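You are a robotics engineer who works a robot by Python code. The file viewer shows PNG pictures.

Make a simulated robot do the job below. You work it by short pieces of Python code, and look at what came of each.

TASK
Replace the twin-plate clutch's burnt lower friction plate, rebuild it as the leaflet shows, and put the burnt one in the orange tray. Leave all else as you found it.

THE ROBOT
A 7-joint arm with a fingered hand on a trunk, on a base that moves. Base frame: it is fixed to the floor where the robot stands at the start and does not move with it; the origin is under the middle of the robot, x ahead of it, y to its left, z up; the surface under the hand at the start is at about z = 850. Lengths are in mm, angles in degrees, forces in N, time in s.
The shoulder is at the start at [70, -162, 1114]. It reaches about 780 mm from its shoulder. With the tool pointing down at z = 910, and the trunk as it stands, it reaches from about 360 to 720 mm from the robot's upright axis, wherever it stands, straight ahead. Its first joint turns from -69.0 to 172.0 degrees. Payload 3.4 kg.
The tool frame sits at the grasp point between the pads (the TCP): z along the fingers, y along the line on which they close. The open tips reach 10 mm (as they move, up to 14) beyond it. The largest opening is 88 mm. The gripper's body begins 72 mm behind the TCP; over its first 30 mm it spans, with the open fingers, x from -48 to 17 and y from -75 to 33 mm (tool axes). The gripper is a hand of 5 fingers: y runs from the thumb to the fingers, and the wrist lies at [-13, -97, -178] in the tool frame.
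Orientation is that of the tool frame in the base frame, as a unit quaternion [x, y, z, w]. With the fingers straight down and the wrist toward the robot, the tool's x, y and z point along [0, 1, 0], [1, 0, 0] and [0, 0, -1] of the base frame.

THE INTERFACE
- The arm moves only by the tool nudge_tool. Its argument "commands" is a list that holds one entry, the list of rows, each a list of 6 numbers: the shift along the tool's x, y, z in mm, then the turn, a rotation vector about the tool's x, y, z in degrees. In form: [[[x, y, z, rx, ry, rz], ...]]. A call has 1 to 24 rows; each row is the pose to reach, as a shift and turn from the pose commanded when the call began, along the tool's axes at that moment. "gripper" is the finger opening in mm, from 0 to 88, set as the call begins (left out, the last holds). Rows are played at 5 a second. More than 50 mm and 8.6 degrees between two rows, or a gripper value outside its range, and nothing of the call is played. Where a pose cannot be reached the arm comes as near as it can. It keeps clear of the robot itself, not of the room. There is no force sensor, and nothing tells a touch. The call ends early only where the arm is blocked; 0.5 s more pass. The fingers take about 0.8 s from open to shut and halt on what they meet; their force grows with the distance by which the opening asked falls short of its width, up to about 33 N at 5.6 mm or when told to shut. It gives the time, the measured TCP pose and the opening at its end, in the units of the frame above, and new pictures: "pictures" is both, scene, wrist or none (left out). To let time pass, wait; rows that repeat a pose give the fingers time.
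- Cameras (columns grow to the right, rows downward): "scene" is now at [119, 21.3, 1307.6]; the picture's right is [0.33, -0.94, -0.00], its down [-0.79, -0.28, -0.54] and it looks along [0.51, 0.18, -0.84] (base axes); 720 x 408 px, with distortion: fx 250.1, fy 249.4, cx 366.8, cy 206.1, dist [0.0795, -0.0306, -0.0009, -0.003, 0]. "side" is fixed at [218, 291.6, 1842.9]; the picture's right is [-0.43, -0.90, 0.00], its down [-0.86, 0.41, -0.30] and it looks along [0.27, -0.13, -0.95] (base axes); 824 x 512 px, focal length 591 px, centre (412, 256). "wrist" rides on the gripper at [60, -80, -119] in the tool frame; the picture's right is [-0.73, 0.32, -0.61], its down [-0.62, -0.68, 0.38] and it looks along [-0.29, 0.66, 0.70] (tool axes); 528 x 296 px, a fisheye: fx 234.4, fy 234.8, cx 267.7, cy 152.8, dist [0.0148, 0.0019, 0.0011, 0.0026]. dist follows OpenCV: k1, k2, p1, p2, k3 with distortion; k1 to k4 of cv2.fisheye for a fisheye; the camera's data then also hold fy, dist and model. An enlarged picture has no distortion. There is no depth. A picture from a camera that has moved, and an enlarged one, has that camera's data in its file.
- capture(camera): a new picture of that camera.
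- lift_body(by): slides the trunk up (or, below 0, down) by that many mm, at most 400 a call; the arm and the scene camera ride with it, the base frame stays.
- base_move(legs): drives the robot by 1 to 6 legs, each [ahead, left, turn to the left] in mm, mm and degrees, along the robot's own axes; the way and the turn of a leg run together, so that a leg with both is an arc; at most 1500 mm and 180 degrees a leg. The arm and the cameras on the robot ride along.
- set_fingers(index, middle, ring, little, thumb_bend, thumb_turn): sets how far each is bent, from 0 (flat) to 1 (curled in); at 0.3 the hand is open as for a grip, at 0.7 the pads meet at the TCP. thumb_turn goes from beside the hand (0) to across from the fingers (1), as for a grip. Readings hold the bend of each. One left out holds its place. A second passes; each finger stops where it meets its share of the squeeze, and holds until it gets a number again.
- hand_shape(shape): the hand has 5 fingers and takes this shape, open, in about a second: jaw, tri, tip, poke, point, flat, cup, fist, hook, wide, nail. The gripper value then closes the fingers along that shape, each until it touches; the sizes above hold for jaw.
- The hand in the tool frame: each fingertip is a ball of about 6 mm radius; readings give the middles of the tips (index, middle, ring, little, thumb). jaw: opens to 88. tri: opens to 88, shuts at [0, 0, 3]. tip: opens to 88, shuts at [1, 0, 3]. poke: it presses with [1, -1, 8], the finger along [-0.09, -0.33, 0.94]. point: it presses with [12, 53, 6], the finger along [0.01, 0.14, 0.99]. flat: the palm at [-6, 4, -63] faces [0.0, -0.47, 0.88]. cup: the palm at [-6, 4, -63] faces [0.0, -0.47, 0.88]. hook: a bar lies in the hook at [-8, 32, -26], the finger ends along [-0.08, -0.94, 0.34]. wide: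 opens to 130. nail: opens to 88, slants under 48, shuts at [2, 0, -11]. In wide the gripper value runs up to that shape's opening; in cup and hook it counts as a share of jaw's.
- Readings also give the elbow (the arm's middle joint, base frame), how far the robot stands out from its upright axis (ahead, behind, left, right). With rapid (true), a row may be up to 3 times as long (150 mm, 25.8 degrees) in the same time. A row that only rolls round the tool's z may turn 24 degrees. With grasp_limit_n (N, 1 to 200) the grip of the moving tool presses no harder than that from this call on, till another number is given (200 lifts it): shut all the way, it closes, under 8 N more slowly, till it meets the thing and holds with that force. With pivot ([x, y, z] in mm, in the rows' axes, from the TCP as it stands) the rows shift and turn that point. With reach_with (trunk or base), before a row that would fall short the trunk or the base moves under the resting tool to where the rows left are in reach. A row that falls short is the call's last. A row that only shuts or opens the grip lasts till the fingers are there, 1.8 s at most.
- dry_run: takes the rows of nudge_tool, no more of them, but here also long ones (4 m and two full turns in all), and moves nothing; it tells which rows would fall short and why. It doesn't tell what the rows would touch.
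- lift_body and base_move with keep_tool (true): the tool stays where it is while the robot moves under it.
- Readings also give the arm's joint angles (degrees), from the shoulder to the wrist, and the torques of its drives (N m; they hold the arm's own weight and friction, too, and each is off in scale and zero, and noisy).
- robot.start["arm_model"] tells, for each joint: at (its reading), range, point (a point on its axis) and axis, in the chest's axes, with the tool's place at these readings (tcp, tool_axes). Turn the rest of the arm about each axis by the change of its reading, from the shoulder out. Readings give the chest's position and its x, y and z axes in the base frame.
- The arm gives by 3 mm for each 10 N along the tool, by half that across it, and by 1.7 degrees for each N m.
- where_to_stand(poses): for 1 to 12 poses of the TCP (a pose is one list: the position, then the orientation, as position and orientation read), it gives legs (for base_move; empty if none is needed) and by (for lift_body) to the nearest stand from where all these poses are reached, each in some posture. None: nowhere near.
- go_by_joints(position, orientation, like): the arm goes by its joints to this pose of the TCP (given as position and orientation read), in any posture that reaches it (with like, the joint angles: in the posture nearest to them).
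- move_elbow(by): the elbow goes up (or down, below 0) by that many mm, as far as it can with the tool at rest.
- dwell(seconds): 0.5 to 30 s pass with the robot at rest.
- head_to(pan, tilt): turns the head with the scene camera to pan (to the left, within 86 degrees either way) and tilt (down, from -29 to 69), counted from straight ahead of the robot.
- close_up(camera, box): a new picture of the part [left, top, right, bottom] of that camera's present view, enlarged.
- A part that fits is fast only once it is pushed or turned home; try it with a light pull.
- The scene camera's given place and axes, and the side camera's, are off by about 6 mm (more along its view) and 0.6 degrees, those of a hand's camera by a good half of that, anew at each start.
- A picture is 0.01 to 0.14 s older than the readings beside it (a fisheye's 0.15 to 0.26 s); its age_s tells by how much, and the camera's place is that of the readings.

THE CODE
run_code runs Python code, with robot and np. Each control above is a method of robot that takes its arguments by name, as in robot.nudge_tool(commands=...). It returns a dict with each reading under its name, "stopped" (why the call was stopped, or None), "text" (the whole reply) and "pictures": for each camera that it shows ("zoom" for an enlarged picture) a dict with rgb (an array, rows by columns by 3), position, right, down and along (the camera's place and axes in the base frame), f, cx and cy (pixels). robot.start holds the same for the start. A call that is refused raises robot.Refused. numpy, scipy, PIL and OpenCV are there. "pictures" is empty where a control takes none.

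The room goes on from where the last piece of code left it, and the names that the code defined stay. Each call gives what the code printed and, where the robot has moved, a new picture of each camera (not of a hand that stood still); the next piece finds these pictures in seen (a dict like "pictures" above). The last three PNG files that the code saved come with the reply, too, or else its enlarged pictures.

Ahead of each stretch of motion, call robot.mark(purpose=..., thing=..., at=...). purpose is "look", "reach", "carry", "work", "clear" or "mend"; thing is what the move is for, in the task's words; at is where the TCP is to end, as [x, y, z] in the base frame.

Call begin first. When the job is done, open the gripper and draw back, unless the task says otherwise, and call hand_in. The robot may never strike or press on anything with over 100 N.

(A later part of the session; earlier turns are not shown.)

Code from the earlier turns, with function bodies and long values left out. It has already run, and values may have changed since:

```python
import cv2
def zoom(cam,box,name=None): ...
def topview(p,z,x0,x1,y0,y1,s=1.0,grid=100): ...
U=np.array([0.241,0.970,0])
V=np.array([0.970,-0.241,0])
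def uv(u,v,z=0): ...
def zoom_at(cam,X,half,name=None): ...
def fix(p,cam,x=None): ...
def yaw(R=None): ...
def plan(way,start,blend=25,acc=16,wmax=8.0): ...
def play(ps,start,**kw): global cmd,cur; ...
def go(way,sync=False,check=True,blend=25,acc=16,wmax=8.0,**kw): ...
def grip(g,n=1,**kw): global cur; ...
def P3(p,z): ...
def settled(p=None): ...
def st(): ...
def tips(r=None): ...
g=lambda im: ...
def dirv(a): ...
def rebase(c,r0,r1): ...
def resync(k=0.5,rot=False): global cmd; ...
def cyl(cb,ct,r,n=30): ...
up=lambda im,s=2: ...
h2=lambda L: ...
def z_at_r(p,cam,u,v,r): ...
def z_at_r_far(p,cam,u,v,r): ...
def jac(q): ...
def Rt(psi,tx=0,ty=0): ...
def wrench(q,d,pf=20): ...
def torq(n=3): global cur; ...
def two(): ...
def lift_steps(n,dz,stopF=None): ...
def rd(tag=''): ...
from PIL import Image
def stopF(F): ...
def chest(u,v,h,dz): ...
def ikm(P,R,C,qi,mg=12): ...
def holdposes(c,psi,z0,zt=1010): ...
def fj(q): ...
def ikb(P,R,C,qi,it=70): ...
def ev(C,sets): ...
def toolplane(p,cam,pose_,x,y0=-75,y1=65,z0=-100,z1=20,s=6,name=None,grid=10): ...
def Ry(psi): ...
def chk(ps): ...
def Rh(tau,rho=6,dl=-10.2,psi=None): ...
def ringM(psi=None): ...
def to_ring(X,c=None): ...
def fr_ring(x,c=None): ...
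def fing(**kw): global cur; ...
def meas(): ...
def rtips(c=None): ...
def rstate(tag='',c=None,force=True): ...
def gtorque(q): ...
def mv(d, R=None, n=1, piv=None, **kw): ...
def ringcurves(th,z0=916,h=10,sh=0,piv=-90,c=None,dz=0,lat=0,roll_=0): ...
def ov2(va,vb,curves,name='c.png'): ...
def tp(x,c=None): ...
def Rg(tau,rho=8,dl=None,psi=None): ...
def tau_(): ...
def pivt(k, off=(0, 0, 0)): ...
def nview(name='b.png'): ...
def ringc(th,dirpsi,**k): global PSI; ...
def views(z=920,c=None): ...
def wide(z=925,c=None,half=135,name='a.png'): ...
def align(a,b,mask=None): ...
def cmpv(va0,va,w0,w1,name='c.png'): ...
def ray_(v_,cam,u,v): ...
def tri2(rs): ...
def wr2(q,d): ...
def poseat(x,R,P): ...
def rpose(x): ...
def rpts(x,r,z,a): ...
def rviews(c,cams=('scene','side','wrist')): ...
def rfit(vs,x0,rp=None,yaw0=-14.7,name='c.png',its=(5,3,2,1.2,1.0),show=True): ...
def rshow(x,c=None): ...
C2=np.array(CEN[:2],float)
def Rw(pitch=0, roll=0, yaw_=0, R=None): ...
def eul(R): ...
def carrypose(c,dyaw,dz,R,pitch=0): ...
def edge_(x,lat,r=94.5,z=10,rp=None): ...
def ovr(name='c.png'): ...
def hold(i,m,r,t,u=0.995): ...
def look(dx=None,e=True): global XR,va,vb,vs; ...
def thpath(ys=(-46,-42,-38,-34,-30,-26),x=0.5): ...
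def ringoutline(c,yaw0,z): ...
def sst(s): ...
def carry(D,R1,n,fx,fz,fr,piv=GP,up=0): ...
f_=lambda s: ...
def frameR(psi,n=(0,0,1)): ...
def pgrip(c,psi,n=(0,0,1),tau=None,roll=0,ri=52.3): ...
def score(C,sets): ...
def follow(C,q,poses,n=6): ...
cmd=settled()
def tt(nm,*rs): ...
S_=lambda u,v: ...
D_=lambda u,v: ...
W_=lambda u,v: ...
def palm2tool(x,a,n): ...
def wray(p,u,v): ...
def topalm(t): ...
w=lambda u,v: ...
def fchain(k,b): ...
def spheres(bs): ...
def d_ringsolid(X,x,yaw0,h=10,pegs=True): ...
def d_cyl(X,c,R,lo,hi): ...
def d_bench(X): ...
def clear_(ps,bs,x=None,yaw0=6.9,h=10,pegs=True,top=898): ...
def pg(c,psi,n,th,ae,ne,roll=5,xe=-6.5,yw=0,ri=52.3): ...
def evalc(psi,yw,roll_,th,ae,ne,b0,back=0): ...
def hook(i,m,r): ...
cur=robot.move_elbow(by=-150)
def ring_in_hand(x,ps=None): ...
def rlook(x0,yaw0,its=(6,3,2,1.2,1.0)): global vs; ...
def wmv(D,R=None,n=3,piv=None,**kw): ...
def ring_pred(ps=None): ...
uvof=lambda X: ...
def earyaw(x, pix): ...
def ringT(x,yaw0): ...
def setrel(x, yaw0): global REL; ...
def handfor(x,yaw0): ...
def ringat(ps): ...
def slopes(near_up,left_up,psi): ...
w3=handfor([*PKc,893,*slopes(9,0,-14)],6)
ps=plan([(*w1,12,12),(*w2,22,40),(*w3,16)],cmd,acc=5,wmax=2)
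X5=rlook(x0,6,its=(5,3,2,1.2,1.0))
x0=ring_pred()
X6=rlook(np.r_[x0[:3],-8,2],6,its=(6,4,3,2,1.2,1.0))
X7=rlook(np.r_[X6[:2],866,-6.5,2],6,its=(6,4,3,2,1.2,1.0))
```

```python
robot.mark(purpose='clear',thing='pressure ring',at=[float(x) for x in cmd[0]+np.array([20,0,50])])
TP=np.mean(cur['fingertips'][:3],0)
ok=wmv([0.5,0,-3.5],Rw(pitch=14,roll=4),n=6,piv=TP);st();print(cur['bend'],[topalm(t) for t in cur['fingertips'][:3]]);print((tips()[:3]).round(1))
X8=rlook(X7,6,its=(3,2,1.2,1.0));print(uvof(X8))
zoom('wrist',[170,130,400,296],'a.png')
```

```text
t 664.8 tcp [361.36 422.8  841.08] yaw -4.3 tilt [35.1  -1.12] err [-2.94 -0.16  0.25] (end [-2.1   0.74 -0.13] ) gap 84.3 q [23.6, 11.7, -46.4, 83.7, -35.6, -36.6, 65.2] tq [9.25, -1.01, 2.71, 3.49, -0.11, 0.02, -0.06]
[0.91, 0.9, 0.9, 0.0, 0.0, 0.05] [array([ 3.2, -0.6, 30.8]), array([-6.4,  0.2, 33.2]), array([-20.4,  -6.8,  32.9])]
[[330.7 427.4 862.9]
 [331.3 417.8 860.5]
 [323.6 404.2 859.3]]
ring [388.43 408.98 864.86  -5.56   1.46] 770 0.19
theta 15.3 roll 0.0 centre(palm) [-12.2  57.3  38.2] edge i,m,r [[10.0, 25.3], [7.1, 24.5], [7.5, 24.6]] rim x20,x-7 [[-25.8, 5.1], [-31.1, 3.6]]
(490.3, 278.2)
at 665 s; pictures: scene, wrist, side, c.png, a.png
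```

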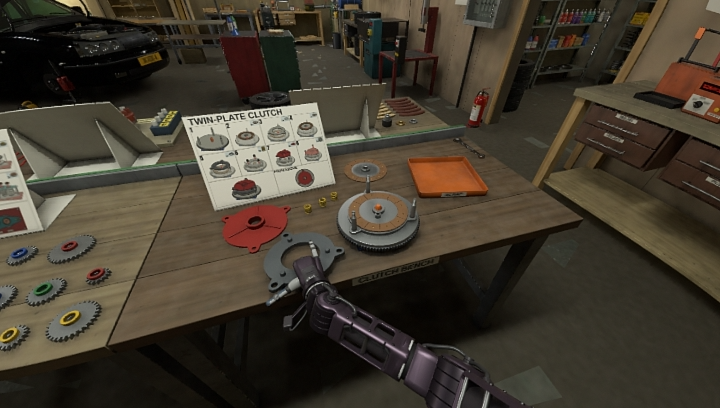

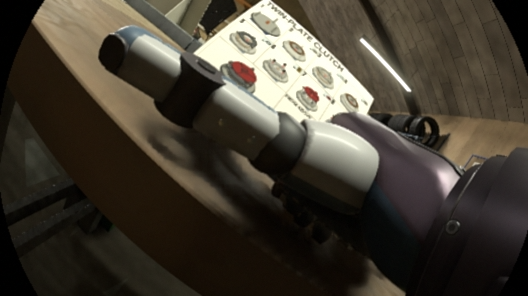

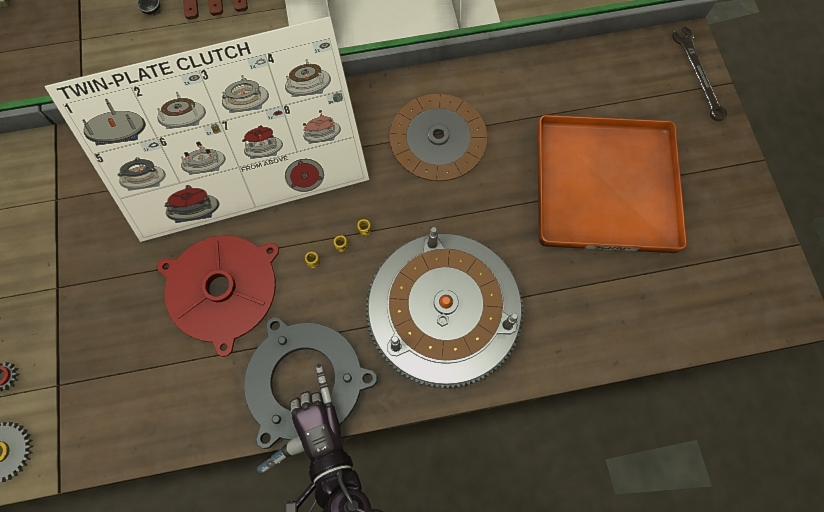

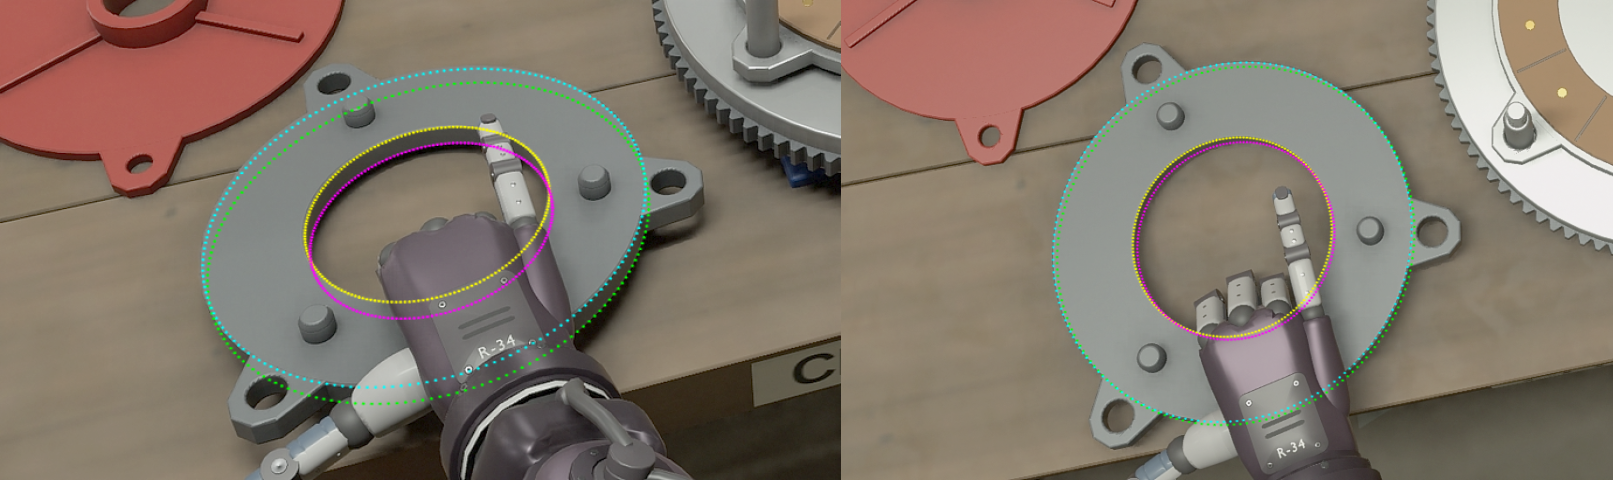

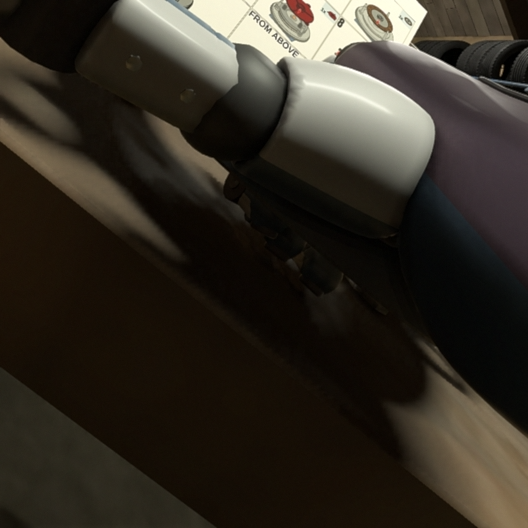

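```python
TP=np.mean(cur['fingertips'][:3],0);A0=cmd[0]+cmd[1]@TP;i_=dirv(-8)
def atp(A,R): return (A-R@TP,R)
R1=Rw(pitch=6,roll=0);R2=Rw(pitch=9,roll=0)
way=[(*atp(A0+i_*9+[0,0,-1.2],R1),4,3),(*atp(A0+i_*24+[0,0,-0.5],R2),5,4),(*atp(A0+i_*27+[0,0,22],R2),10,8),(*atp(A0+i_*20+[0,0,90],Rw(pitch=14)),25)]
ps=plan(way,cmd,acc=8,wmax=3)
Xt=X8.copy();Xt[2]-=3
for p_ in ps: print((p_[0]+p_[1]@TP).round(0),clear_(p_,(.915,.90,.895),Xt,6))
print(chk(ps))
```

```text
[332. 416. 861.] {'i2': 3.1, 'm2': 2.7, 'r2': 3.4, 'meta': -1.4, 'thumb': 2.7, 'palm': 3.0, 'fly:palm': 109.5, 'bench:r1': -0.9, 'stud:palm': 130.4}
[334. 416. 860.] {'i2': 3.4, 'm2': 2.9, 'r2': 3.7, 'meta': -1.5, 'thumb': 1.1, 'palm': 2.5, 'fly:palm': 108.6, 'bench:r1': -1.3, 'stud:palm': 129.6}
[336. 416. 860.] {'i2': 3.6, 'm2': 3.7, 'r2': 3.9, 'meta': -1.7, 'thumb': -0.9, 'palm': 2.7, 'fly:palm': 107.3, 'bench:r1': -2.0, 'stud:palm': 128.4}
[339. 415. 860.] {'i2': 3.7, 'm2': 4.9, 'r2': 3.9, 'meta': -2.3, 'thumb': -2.3, 'palm': 3.8, 'fly:palm': 106.0, 'bench:r1': -2.6, 'stud:palm': 127.2}
[342. 415. 860.] {'i2': 3.9, 'm2': 6.5, 'r2': 4.1, 'meta': -2.6, 'thumb': -2.6, 'palm': 4.0, 'fly:palm': 104.8, 'bench:r1': -3.0, 'stud:palm': 126.2}
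[347. 414. 860.] {'i2': 5.8, 'm2': 10.2, 'r2': 5.9, 'meta': -1.4, 'thumb': -4.4, 'palm': 5.0, 'fly:palm': 102.9, 'bench:r1': -3.1, 'stud:palm': 124.7}
[352. 414. 860.] {'i2': 9.1, 'm2': 14.4, 'r2': 9.0, 'meta': 0.1, 'thumb': -3.6, 'palm': 5.7, 'fly:palm': 101.2, 'bench:r1': -3.1, 'stud:palm': 123.5}
[355. 413. 863.] {'i2': 10.7, 'm2': 16.7, 'r2': 10.5, 'meta': 3.1, 'thumb': -0.1, 'palm': 9.0, 'fly:palm': 100.2, 'bench:r1': -0.6, 'stud:palm': 122.8}
[357. 413. 872.] {'i2': 10.3, 'm2': 16.7, 'r2': 10.1, 'meta': 7.5, 'thumb': 7.5, 'palm': 18.3, 'fly:palm': 100.6, 'bench:r1': 8.8, 'stud:palm': 122.6}
[358. 413. 882.] {'i2': 10.7, 'm2': 17.0, 'r2': 10.5, 'meta': 15.4, 'thumb': 15.4, 'palm': 27.8, 'fly:palm': 101.9, 'bench:r1': 18.3, 'stud:palm': 122.5}
[357. 413. 893.] {'i2': 15.2, 'm2': 20.0, 'r2': 14.9, 'meta': 26.6, 'thumb': 26.6, 'palm': 39.9, 'fly:palm': 104.8, 'bench:r1': 29.5, 'stud:palm': 122.4}
[355. 413. 911.] {'i2': 28.7, 'm2': 31.2, 'r2': 28.4, 'meta': 45.0, 'thumb': 45.0, 'palm': 59.1, 'fly:r0': 107.5, 'bench:r1': 47.1, 'stud:palm': 122.5}
[353. 413. 931.] {'i1': 46.4, 'm2': 48.0, 'r2': 46.2, 'meta': 65.5, 'thumb': 65.5, 'palm': 80.0, 'fly:r0': 112.0, 'bench:r1': 66.6, 'stud:palm': 122.7}
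[352. 414. 944.] {'i1': 56.0, 'm2': 60.1, 'r1': 58.0, 'meta': 79.4, 'thumb': 79.4, 'palm': 94.1, 'fly:r0': 116.6, 'bench:r1': 79.7, 'stud:palm': 122.9}
[351. 414. 951.] {'i1': 61.3, 'm2': 66.2, 'r1': 64.0, 'meta': 86.4, 'thumb': 86.4, 'palm': 101.2, 'fly:r0': 119.4, 'bench:r1': 86.4, 'stud:palm': 123.4}
ok
at 665 s; pictures: scene, wrist, side
```

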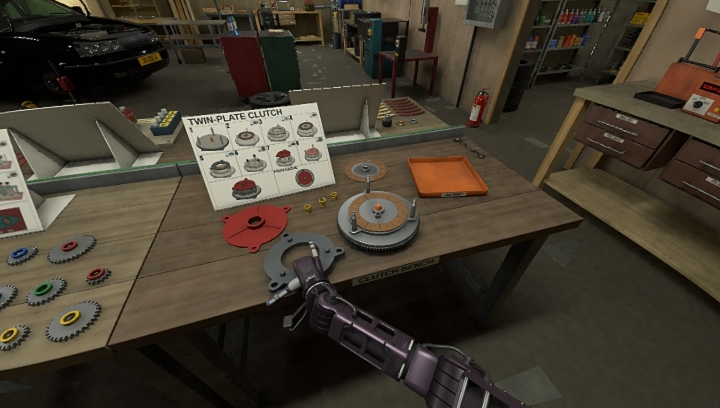

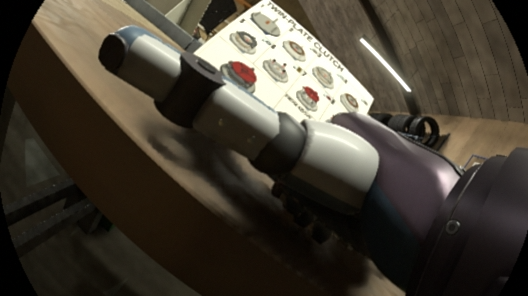

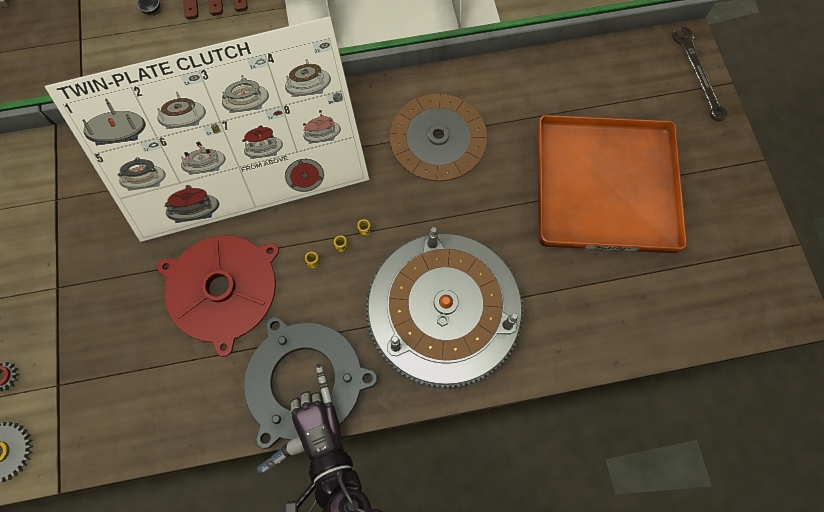

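```python
R1=Rw(pitch=3,roll=2,yaw_=4);R2=Rw(pitch=5,roll=3,yaw_=6)
way=[(*atp(A0+i_*8+[0,0,0.5],R1),4,3),(*atp(A0+i_*17+[0,0,2.0],R2),4,3),(*atp(A0+i_*23+[0,0,12],R2),7,5),(*atp(A0+i_*24+[0,0,30],R2),14,8),(*atp(A0+i_*20+[0,0,95],Rw(pitch=14)),28)]
ps=plan(way,cmd,acc=8,wmax=3)
eo=np.array([-2.5,0,0])
worst=0
for p_ in ps:
    o=clear_((p_[0]+eo,p_[1]),(.915,.90,.895),Xt,6);print((p_[0]+p_[1]@TP).round(0),o);worst=min(worst,min(o.values()))
print(worst,chk(ps))
if worst>-2.2:
    ok=play(ps,cmd);st();print(cur['bend'])
    X9=rlook(X8,6,its=(5,3,2,1.2,1.0));print(uvof(X9))
```

```text
[332. 416. 861.] {'i1': 2.1, 'm2': 2.4, 'r2': 3.4, 'meta': -0.2, 'thumb': 5.0, 'palm': 4.5, 'fly:palm': 110.1, 'bench:r1': -0.7, 'stud:palm': 130.9}
[334. 416. 861.] {'i2': 2.8, 'm2': 2.4, 'r2': 3.3, 'meta': -0.3, 'thumb': 4.0, 'palm': 3.6, 'fly:palm': 109.0, 'bench:r1': -0.8, 'stud:palm': 129.9}
[336. 416. 861.] {'i2': 2.4, 'm2': 2.2, 'r2': 3.3, 'meta': -0.1, 'thumb': 2.6, 'palm': 3.0, 'fly:palm': 107.5, 'bench:r1': -1.0, 'stud:palm': 128.5}
[339. 415. 861.] {'i2': 2.0, 'm2': 2.4, 'r2': 3.1, 'meta': 0.3, 'thumb': 1.4, 'palm': 3.0, 'fly:palm': 105.7, 'bench:r1': -1.1, 'stud:palm': 126.8}
[343. 415. 862.] {'i2': 1.3, 'm2': 3.9, 'r2': 2.6, 'meta': 0.5, 'thumb': 0.5, 'palm': 4.0, 'fly:palm': 104.1, 'bench:r1': -0.9, 'stud:palm': 125.4}
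[346. 414. 862.] {'i2': 1.2, 'm2': 6.0, 'r2': 3.3, 'meta': 1.1, 'thumb': 1.1, 'palm': 4.2, 'fly:palm': 102.6, 'bench:r1': -0.5, 'stud:palm': 124.2}
[348. 414. 863.] {'i2': 1.4, 'm2': 7.1, 'r2': 3.7, 'meta': 2.4, 'thumb': 2.4, 'palm': 5.3, 'fly:palm': 101.8, 'bench:r1': 0.2, 'stud:palm': 123.5}
[352. 414. 868.] {'i2': 2.4, 'm2': 9.3, 'r2': 4.6, 'meta': 7.7, 'thumb': 7.7, 'palm': 9.9, 'fly:palm': 101.1, 'bench:r1': 5.2, 'stud:palm': 122.8}
[354. 413. 874.] {'i2': 4.2, 'm2': 11.2, 'r2': 6.3, 'meta': 14.2, 'thumb': 13.0, 'palm': 15.9, 'fly:palm': 101.1, 'bench:r1': 11.5, 'stud:palm': 122.3}
[355. 413. 886.] {'i2': 6.9, 'm2': 12.9, 'r2': 8.0, 'meta': 25.7, 'thumb': 24.2, 'palm': 27.3, 'fly:palm': 103.1, 'bench:r1': 23.0, 'stud:palm': 122.1}
[355. 413. 895.] {'i2': 13.1, 'm2': 17.3, 'r2': 13.2, 'meta': 32.9, 'thumb': 32.8, 'palm': 36.5, 'fly:palm': 105.5, 'bench:r1': 31.5, 'stud:palm': 122.1}
[354. 413. 903.] {'i2': 20.3, 'm2': 23.2, 'r2': 19.9, 'meta': 40.3, 'thumb': 40.3, 'palm': 46.2, 'fly:palm': 108.5, 'bench:r1': 39.7, 'stud:palm': 122.3}
[354. 413. 914.] {'i2': 30.7, 'm2': 32.4, 'r2': 30.0, 'meta': 50.8, 'thumb': 50.8, 'palm': 59.0, 'fly:r0': 110.4, 'bench:r1': 50.7, 'stud:palm': 122.4}
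[353. 413. 928.] {'i2': 43.1, 'm2': 44.4, 'r2': 42.5, 'meta': 63.7, 'thumb': 63.7, 'palm': 74.2, 'fly:r0': 112.8, 'bench:r1': 63.7, 'stud:palm': 122.6}
[352. 414. 939.] {'i1': 51.5, 'm2': 54.8, 'r1': 52.7, 'meta': 74.8, 'thumb': 74.8, 'palm': 87.0, 'fly:r0': 115.8, 'bench:r1': 74.7, 'stud:palm': 122.7}
[352. 414. 947.] {'i1': 58.2, 'm2': 62.5, 'r1': 60.3, 'meta': 83.2, 'thumb': 83.2, 'palm': 96.5, 'fly:r0': 118.6, 'bench:r1': 83.0, 'stud:palm': 123.1}
[351. 414. 953.] {'i1': 62.8, 'm1': 67.5, 'r1': 65.4, 'meta': 88.8, 'thumb': 88.8, 'palm': 102.8, 'fly:r0': 120.6, 'bench:r1': 88.6, 'stud:palm': 123.6}
[351. 414. 956.] {'i1': 65.1, 'm1': 70.0, 'r1': 68.0, 'meta': 91.7, 'thumb': 91.7, 'palm': 106.0, 'fly:r0': 121.8, 'bench:r1': 91.4, 'stud:palm': 124.0}
-1.1 ok
t 668.9 tcp [376.48 420.4  928.12] yaw -4.8 tilt [23.41  0.94] err [-1.99 -0.77 -0.76] (end [ 0.34 -0.87 -1.18] ) gap 84.1 q [42.7, 17.1, -53.9, 93.8, 1.2, -61.4, 52.0] tq [11.75, -1.66, 4.43, 2.92, -0.29, 0.51, 0.0]
[0.91, 0.9, 0.9, 0.0, 0.0, 0.05]
ring [389.96 408.34 865.45  -5.05   1.05] 726 0.18
theta 0.9 roll 1.8 centre(palm) [-14.   43.7 118.2] edge i,m,r [[-4.6, 118.1], [-8.1, 117.6], [-8.1, 117.2]] rim x20,x-7 [[-44.4, 107.9], [-50.4, 106.9]]
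(490.1, 279.9)
at 669 s; pictures: scene, wrist, side, c.png
```

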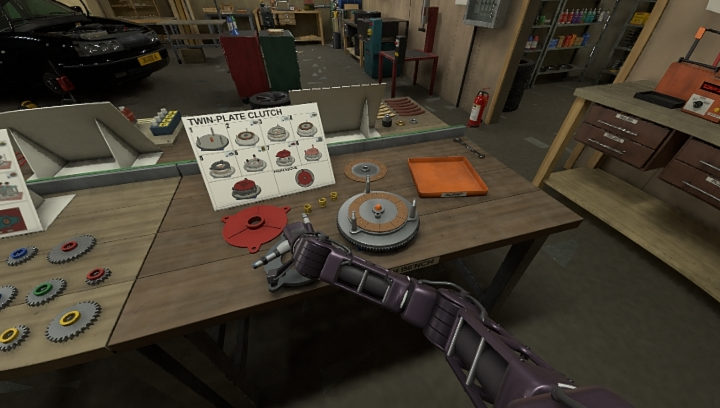

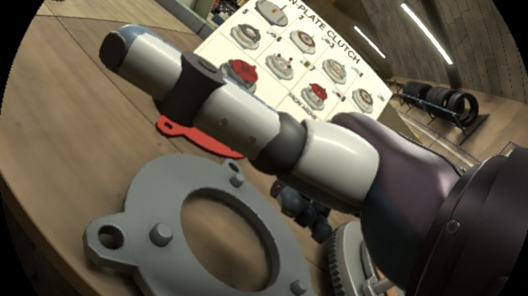

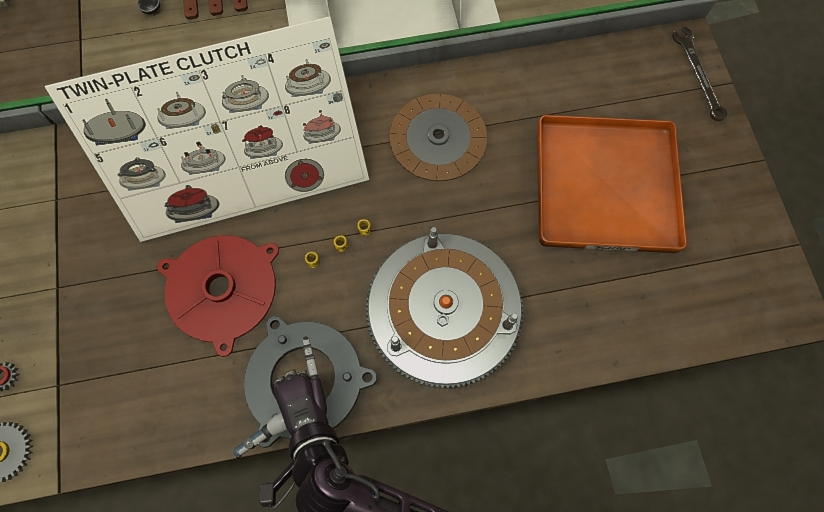

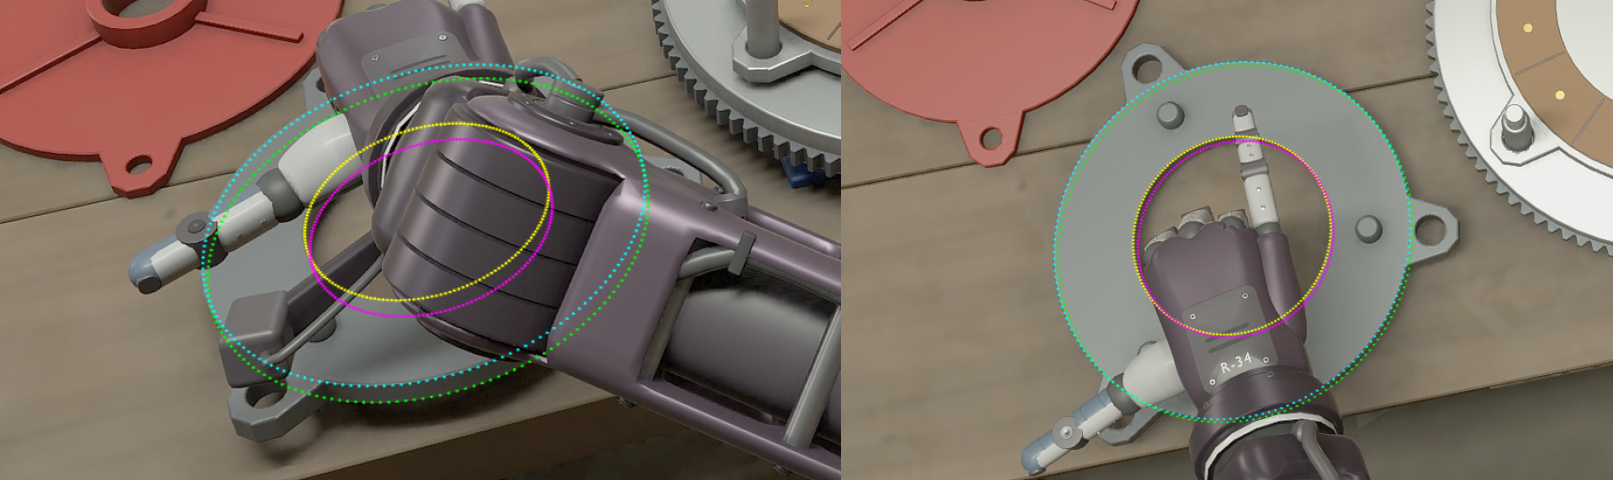

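```python
PSI=-20.7
UPS=uv(-5,295,0)[:2];print('plate spot',UPS)
def tdsets(ups):
    Rp=Rh(-3,7);Pm=fr_ring([42.3,1.2,908.5])-Rp@np.array([-9.3,20.4,3.3])
    return [('hub',[(P3(C2,923),Ry(-25)),(P3(C2,1005),Ry(-25)),(P3(ups,1005),Ry(-40)),(P3(ups,862),Ry(-40))]),
      ('nut',[(P3(ups+[-28,5],866),Ry(40)),(fr_ring([36,17,1000]),Ry(49.5)),(fr_ring([36,17,914]),Ry(49.5))]),
      ('pinch',[(Pm,Rp),(Pm+[0,0,18],Rh(2,7)),(Pm+[0,0,18],Rh(4.4,-4.5))])]
for u_,v_,dz in[(481,-114,200),(481,-114,100),(400,-114,200),(400,-114,100),(400,-170,100),(350,-114,100),(350,-170,100),(350,-170,200),(300,-114,100),(300,-170,100),(300,-60,100),(300,-60,200)]:
    print(u_,v_,dz,ev(chest(u_,v_,-13.8,dz),tdsets(UPS)))
PKI=X9[:2]+15*dirv(5)[:2]
def palmsets():
    return [('clutch',[pg([*C2,909],-8,(0,0,1),th,10,28,-3,yw=8) for th in(0,20,38)]+[pg([*C2,1010],-8,(0,0,1),38,10,25,-5,yw=8)]),
            ('park',[pg([*PKI,1010],3,(0,0,1),38,10,25,-5,yw=4),pg([*PKI,890],3,(0,0,1),25,10,25,-5,yw=4),pg([*PKI,885],3,(0,0,1),0,0,30,3,yw=4)])]
for u_,v_,dz in[(481,-340,100),(400,-340,100),(350,-340,100),(300,-340,100),(350,-280,100),(350,-280,0),(350,-220,0),(350,-170,100),(350,-170,0),(350,-170,-100),(300,-170,0)]:
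    print(u_,v_,dz,ev(chest(u_,v_,-13.8,dz),palmsets()))
```

```text
plate spot [284.94 -75.94]
481 -114 200 hub 24/6,19/6,41/4,56/6 | nut 16/6,35/4,46/4 | pinch 23/4,22/4,20/4
481 -114 100 hub 18/6,14/6,27/6,46/4 | nut 21/6,29/4,34/4 | pinch 9/4,9/4,8/4
400 -114 200 hub 14/6,12/6,27/4,41/6 | nut 34/6,29/4,39/4 | pinch 19/4,17/4,13/6
400 -114 100 hub 12/6,13/6,15/6,31/4 | nut 30/5,23/4,27/4 | pinch 4/4,5/4,6/4
400 -170 100 hub 18/6,17/6,18/6,34/6 | nut 30/6,36/6,41/4 | pinch 16/4,17/4,17/6
350 -114 100 hub 11/6,13/6,9/6,25/4 | nut 40/5,21/4,26/4 | pinch 4/4,5/4,8/4
350 -170 100 hub 16/6,17/6,14/6,27/6 | nut 37/6,35/4,40/4 | pinch 16/4,17/4,16/6
350 -170 200 hub 18/6,16/6,23/6,35/6 | nut 38/6,41/4,48/6 | pinch 21/6,24/6,17/6
300 -114 100 hub 11/6,14/6,5/6,16/6 | nut 37/4,21/4,26/4 | pinch 3/6,7/4,11/4
300 -170 100 hub 16/6,17/6,11/6,20/6 | nut 43/6,35/4,40/4 | pinch 14/6,19/6,16/6
300 -60 100 hub 7/6,6/4,-44/3,10/4 | nut 28/4,8/4,14/4 | pinch -10/6,-3/4,1/4
300 -60 200 hub 0/6,6/6,4/4,19/6 | nut 43/4,15/4,26/4 | pinch 0/6,-1/6,1/6
481 -340 100 clutch 64/6,57/2,49/6,61/2 | park 30/2,26/2,44/6
400 -340 100 clutch 53/6,54/2,38/2,44/2 | park 34/2,32/2,35/2
350 -340 100 clutch 47/6,52/2,23/7,52/2 | park 28/2,24/2,26/2
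300 -340 100 clutch 42/6,47/2,30/7,47/2 | park 20/2,14/2,16/2
350 -280 100 clutch 38/6,51/4,35/7,44/4 | park 30/2,28/2,29/2
350 -280 0 clutch 30/6,35/4,43/4,31/4 | park 28/2,29/2,15/6
350 -220 0 clutch 19/4,22/4,30/4,17/4 | park 26/2,28/2,11/6
350 -170 100 clutch 22/4,29/4,41/4,21/4 | park 29/2,29/2,24/6
350 -170 0 clutch 8/4,12/4,21/4,7/4 | park 19/4,27/2,10/6
350 -170 -100 clutch 2/4,1/4,6/4,0/4 | park 12/6,17/4,-5/6
300 -170 0 clutch 4/6,13/4,21/4,8/4 | park 17/2,20/2,9/6
at 669 s; pictures: none, as the robot has not moved
```

```python
for u_,v_,dz in[(400,-190,100),(400,-190,150),(420,-190,130),(400,-210,100)]:
    C_=chest(u_,v_,-13.8,dz);print(u_,v_,dz,ev(C_,tdsets(UPS)),'|',ev(C_,palmsets()))
XP=X9.copy()
du,dv=-76,150;Dw=du*np.array(U)+dv*np.array(V);Dw=np.array([Dw[0],Dw[1],0])
tgt=P3(C2,1045)-Dw
robot.mark(purpose='reach',thing='upper friction plate',at=[float(C2[0]),float(C2[1]),924.])
ok=go([(cmd[0]+[-10,-15,70],Rw(pitch=8),35,45),(tgt,Ry(-15),45)])
cur=robot.hand_shape(shape='tri');print(cur['fingertips'])
cur=robot.base_move(legs=[[dv,du,0]]);print(cur['text'])
cmd=settled();print(cmd[0],yaw(cmd[1]))
```

```text
400 -190 100 hub 20/6,19/6,19/6,35/6 | nut 28/6,35/6,41/6 | pinch 20/4,21/4,19/6 | clutch 26/4,33/4,35/7,26/4 | park 28/4,36/2,27/6
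400 -190 150 hub 21/6,19/6,25/6,39/6 | nut 28/6,39/6,44/6 | pinch 26/4,26/4,20/6 | clutch 35/4,44/4,26/7,35/4 | park 37/2,35/2,34/6
420 -190 130 hub 22/6,20/6,25/6,40/6 | nut 25/6,37/6,42/6 | pinch 24/4,25/4,21/6 | clutch 32/4,40/4,43/2,32/4 | park 31/4,38/2,33/6
400 -210 100 hub 22/6,20/6,21/6,35/6 | nut 26/6,35/6,40/6 | pinch 25/4,26/4,21/6 | clutch 30/4,37/4,34/7,30/4 | park 31/4,36/2,28/6
t 671.0 tcp [ 268.7   258.63 1044.84] yaw -15.2 tilt [0.32 0.2 ] err [ 1.74 -0.97 -0.16] (end [ 0.14 -1.9  -1.3 ] ) gap 84.1 q [81.0, 51.4, -76.2, 111.7, 54.8, -79.7, 61.4] tq [11.21, -0.11, 6.26, -0.31, -0.26, 0.15, -0.03]
[[7.2, 45.3, 4.2], [-7.5, 46.5, 3.9], [-20.9, -8.5, -43.9], [-30.9, -6.7, -46.3], [8.1, -52.1, 1.3]]
time: 673.8
position: [394.7, 152.1, 1044.5]
orientation: [0.794, 0.608, -0.002, -0.002]
finger_gap: 88.1
shape: tri
bend: [0.3, 0.3, 0.95, 0.96, 0.3, 0.97]
fingertips: [[6.8, 50.2, 2.1], [-6.4, 50.8, 2.7], [-20.6, -6.3, -46.8], [-31.6, -7.0, -51.8], [0.3, -49.5, 0.7]]
joint angles: [81.2, 51.2, -76.2, 111.4, 55.1, -80.3, 61.2]
joint torques: [11.3, -0.12, 5.36, 0.37, -0.31, 0.14, 0.01]
elbow: [98.5, 2.4, 1187.3]
trunk travel left (down, up): [-698.0, 242.0]
robot x, y, heading: [-90.5, 440.9, -13.6]
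stands out: [602.0, 261.0, 261.0, 456.0]
chest position: [-86.9, 440.0, 1211.8]
chest axes: [[0.9718, -0.2357, -0.0017], [0.2357, 0.9718, 0.0023], [0.0011, -0.0026, 1.0]]
head pan, tilt: [-18.0, 40.0]
[ 395.51  151.98 1044.56] -15.080876358657084
at 674 s; pictures: scene, wrist, side
```

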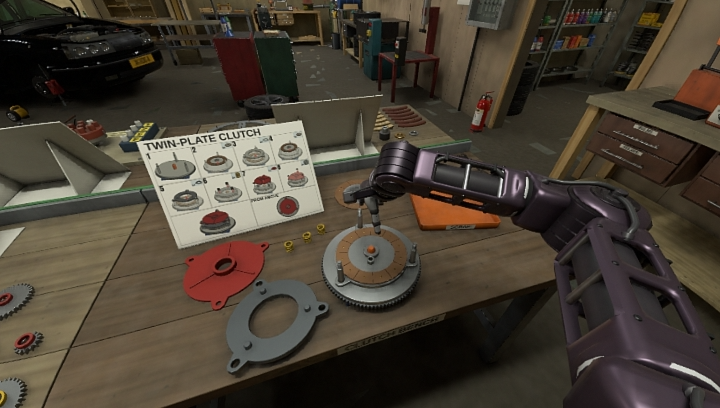

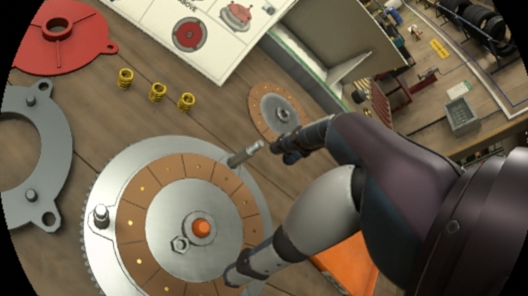

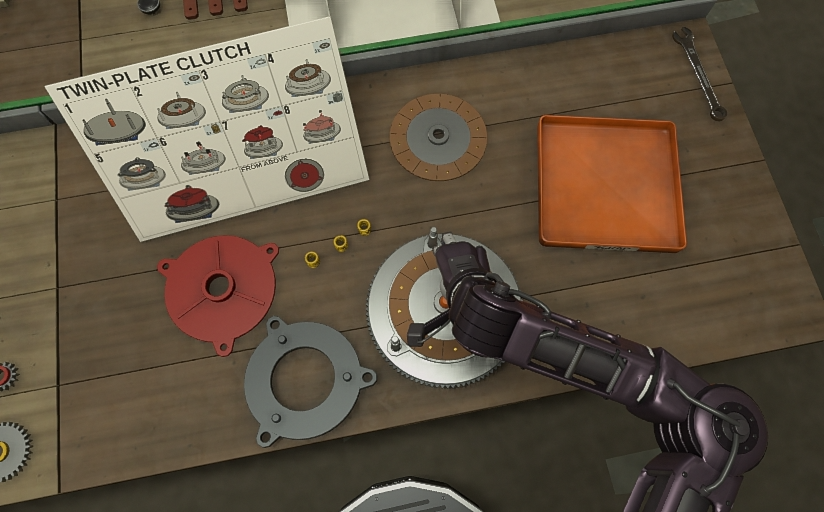

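```python
zw=zoom('wrist',[160,200,240,270]);zs=zoom_at('scene',P3(C2,920),16)
ims=[]
for p_,cam in((zw,'wrist'),(zs,'scene')):
    for z_ in(921.8,926.5):
        im=g(topview(fix(p_,cam),z_,C2[0]-45,C2[0]+25,C2[1]-30,C2[1]+30,6,0));cv2.circle(im,(180,150),117,(0,255,0),1);ims.append(im)
Image.fromarray(np.hstack(ims)).save('a.png')
Cn=(np.array(cur['chest position']),np.array(cur['chest axes']).T)
for ps_ in(-80,-70,-60,30,40,50):
    print(ps_,ev(Cn,[('hub',[(P3(C2,923),Ry(ps_)),(P3(C2,1010),Ry(ps_))]),('park',[(P3(UPS,1010),Ry(ps_-15)),(P3(UPS,862),Ry(ps_-15))])]))
```

```text
-80 hub 6/6,5/6 | park 0/6,9/6
-70 hub 8/6,7/6 | park 1/6,12/6
-60 hub 10/6,9/6 | park 3/6,15/6
30 hub 43/6,36/6 | park 29/6,44/6
40 hub 41/6,35/6 | park 25/6,36/6
50 hub 38/6,32/6 | park 19/6,28/6
at 674 s; pictures: a.png
```

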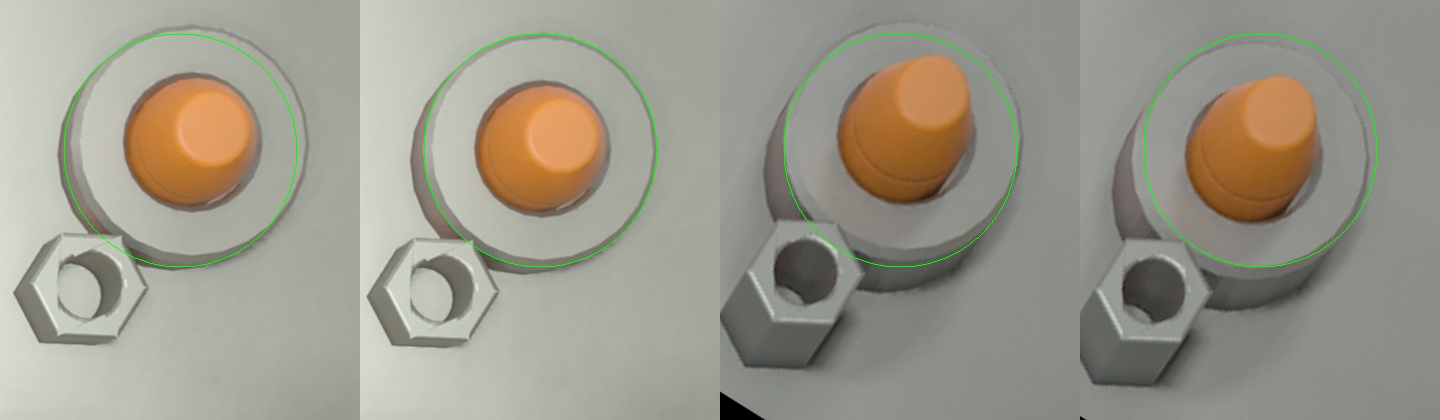

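```python
robot.mark(purpose='reach',thing='upper friction plate',at=[float(C2[0]),float(C2[1]),924.])
ok=go([(P3(C2,975),20,35,20),(P3(C2,938),25,18)],gripper=56,grasp_limit_n=14)
resync(0.8)
ok=go([(P3(C2,927),25,8)])
print(cur['fingertips']);print((tips()[[0,1,4]]-P3(C2,0)).round(1))
b=zoom('wrist',[190,100,330,240]);Image.fromarray(g(b['rgb'])).save('b.png');a=zoom_at('scene',P3(C2,920),20);Image.fromarray(g(a['rgb'])).save('a.png')
```

```text
t 675.9 tcp [394.87 152.14 939.14] yaw 24.7 tilt [-0.06  0.05] err [0.73 2.41 1.14] (end [-0.04  0.57  1.2 ] ) gap 56.7 q [72.4, 54.7, -83.6, 98.6, 74.1, -47.0, 7.6] tq [10.45, 1.88, 5.97, 0.43, 0.0, 0.51, 0.04]
t 676.7 tcp [392.84 148.66 927.48] yaw 25.2 tilt [-0.16  0.05] err [-1.31 -1.07  0.48] (end [0.26 0.67 1.1 ] ) gap 56.7 q [71.1, 54.6, -83.8, 97.6, 74.1, -45.6, 6.2] tq [10.61, 1.17, 6.03, 0.48, 0.01, 0.49, 0.01]
[[7.2, 33.7, 4.0], [-6.8, 34.9, 2.8], [-20.8, -6.1, -45.6], [-31.0, -7.5, -52.4], [0.1, -33.5, 2.9]]
[[ 26.1  19.8 923.4]
 [ 33.2   7.6 924.6]
 [-31.7 -15.2 924.7]]
at 677 s; pictures: scene, wrist, side, b.png, a.png
```

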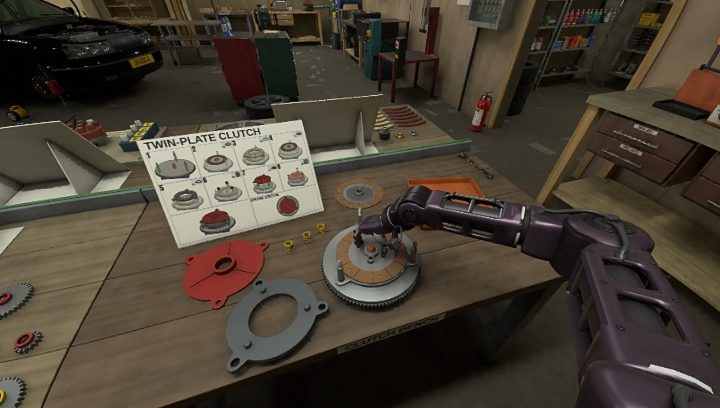

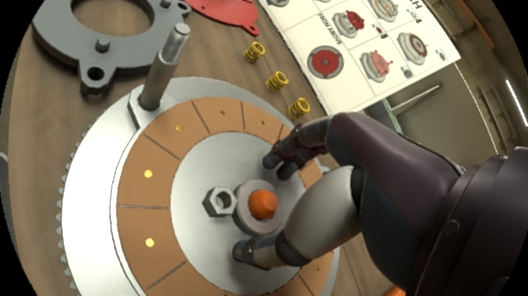

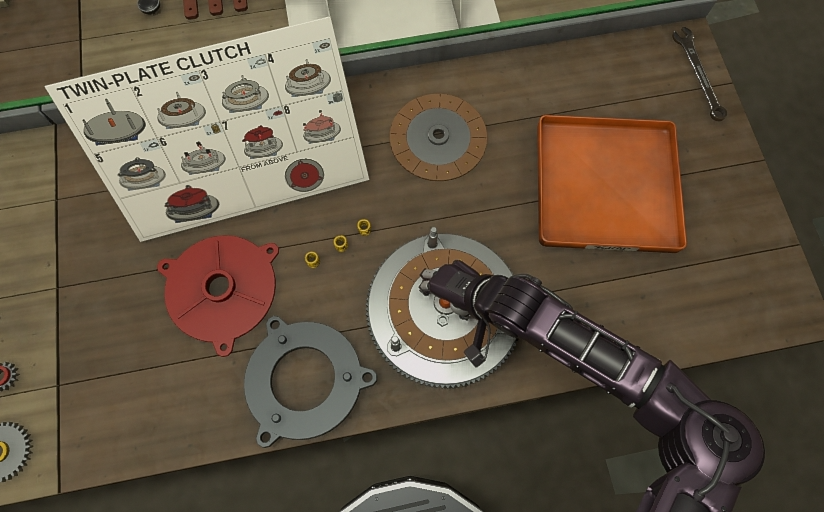

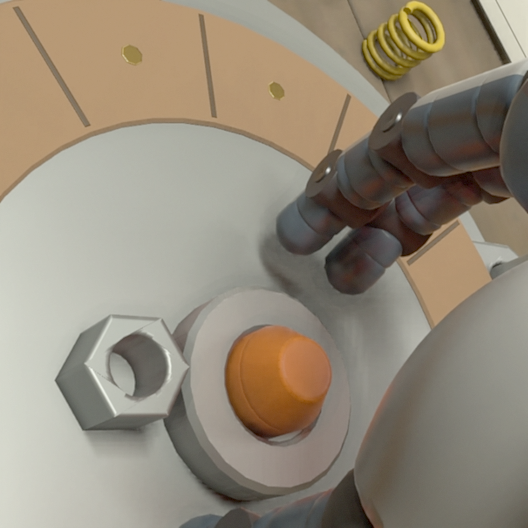

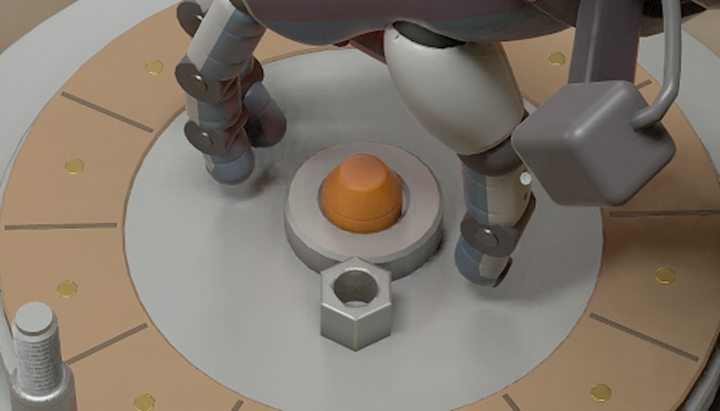

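```python
ok=go([(cmd[0]+[0.4,0.2,-4.4],cmd[1],4)])
grip(20,4,grasp_limit_n=14);print((tips()[[0,1,4]]-P3(C2,0)).round(1))
robot.mark(purpose='carry',thing='upper friction plate',at=[float(UPS[0]),float(UPS[1]),863.])
ok=go([(cmd[0]+[0,0,14],cmd[1],5)]);print(cur['fingertips'])
b=zoom('wrist',[190,120,330,260]);Image.fromarray(g(b['rgb'])).save('b.png');a=zoom_at('scene',P3(C2,925),36);Image.fromarray(g(a['rgb'])).save('a.png')
```

```text
t 677.6 tcp [394.08 150.02 923.74] yaw 25.1 tilt [0.06 0.07] err [-0.47  0.08  1.14] (end [-0.94  1.57  0.8 ] ) gap 56.7 q [70.5, 54.4, -83.9, 97.3, 73.7, -44.9, 6.1] tq [9.2, 1.21, 4.89, 0.12, 0.05, 0.19, 0.03]
t 679.0 tcp [394.92 149.59 922.09] yaw 25.1 tilt [-0.01  0.18] err [ 0.38 -0.34 -0.51] (end [ 0.06  0.47 -0.4 ] ) gap 32.2 q [70.5, 54.4, -83.9, 97.2, 73.8, -44.9, 6.0] tq [8.99, 2.24, 4.78, 0.8, 0.05, 0.06, 0.01]
tips [[8.0, 21.4, 3.1], [-6.8, 22.4, 2.9], [-20.7, -6.4, -49.4], [-30.4, -6.7, -55.0], [-0.2, -22.9, 1.8]]
[[ 16.8  16.2 919. ]
 [ 23.9   3.2 919.2]
 [-19.9 -10.  920.3]]
t 680.1 tcp [395.63 150.38 936.35] yaw 25.2 tilt [-0.22  0.14] err [ 1.09  0.45 -0.25] (end [-0.64 -0.53 -2.4 ] ) gap 31.0 q [71.7, 54.8, -83.2, 98.1, 74.7, -46.8, 6.2] tq [13.93, 2.17, 8.49, 0.97, 0.13, 0.99, 0.01]
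[[8.0, 21.4, 3.1], [-6.8, 22.4, 2.9], [-20.8, -4.4, -53.9], [-31.3, -6.2, -59.7], [-0.2, -22.9, 1.8]]
at 680 s; pictures: scene, wrist, side, b.png, a.png
```

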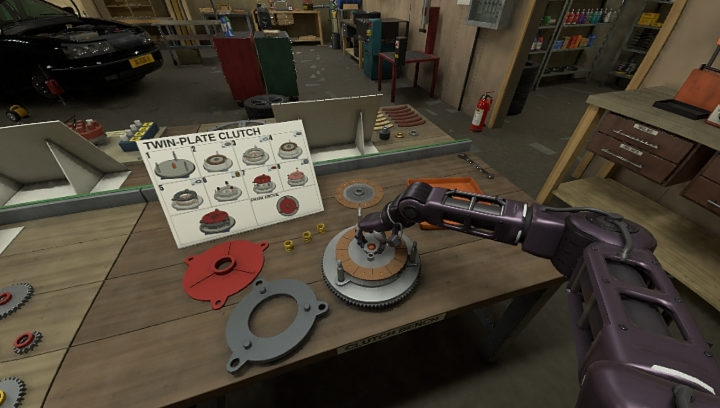

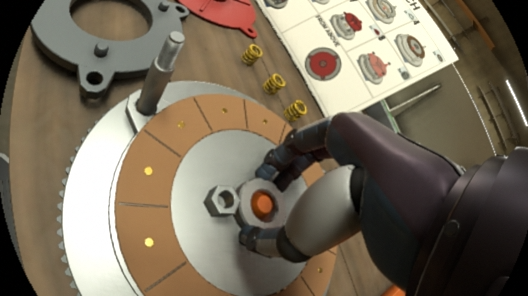

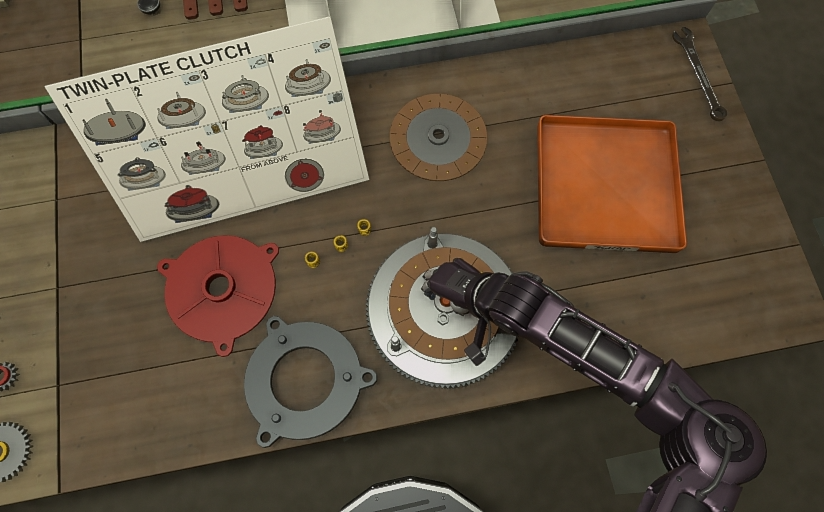

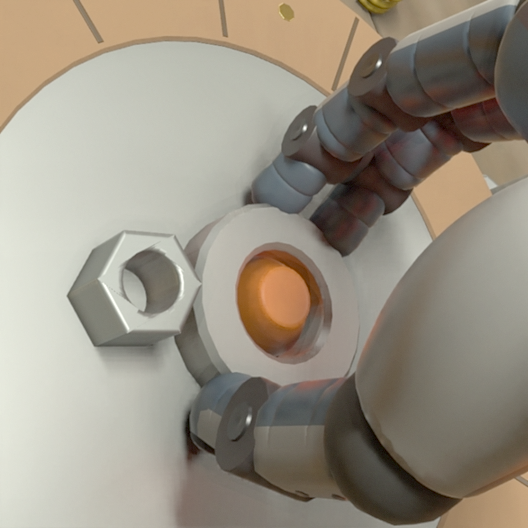

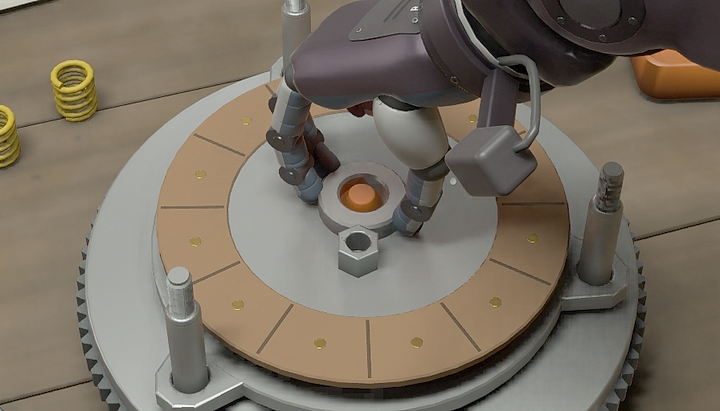

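```python
c0=cmd[0][:2].copy()
ok=go([(P3(c0,1012),25,18,22),(P3(UPS,1012),12,35,40),(P3(UPS,872),10,25)],acc=8)
resync(0.6)
ok=go([(P3(UPS,861.0),10,5)])
b=zoom('wrist',[190,120,330,260]);Image.fromarray(g(b['rgb'])).save('b.png');a=zoom_at('scene',P3(UPS,860),36);Image.fromarray(g(a['rgb'])).save('a.png')
```

```text
t 684.5 tcp [282.91 -78.65 871.99] yaw 10.1 tilt [-0.03  0.19] err [-2.04 -2.7  -0.01] (end [-1.94 -3.06 -0.3 ] ) gap 19.7 q [60.0, 75.5, -84.5, 78.6, 110.2, -32.4, -36.3] tq [7.85, 5.43, 5.53, -0.09, 0.14, 0.33, 0.03]
t 685.3 tcp [284.16 -77.05 860.61] yaw 10.1 tilt [-0.09  0.16] err [-0.79 -1.11 -0.39] (end [-1.75 -0.26  0.3 ] ) gap 19.7 q [58.5, 74.5, -84.5, 77.7, 110.8, -31.1, -37.2] tq [7.6, 5.44, 5.24, -0.29, 0.25, 0.39, -0.07]
at 685 s; pictures: scene, wrist, side, b.png, a.png
```

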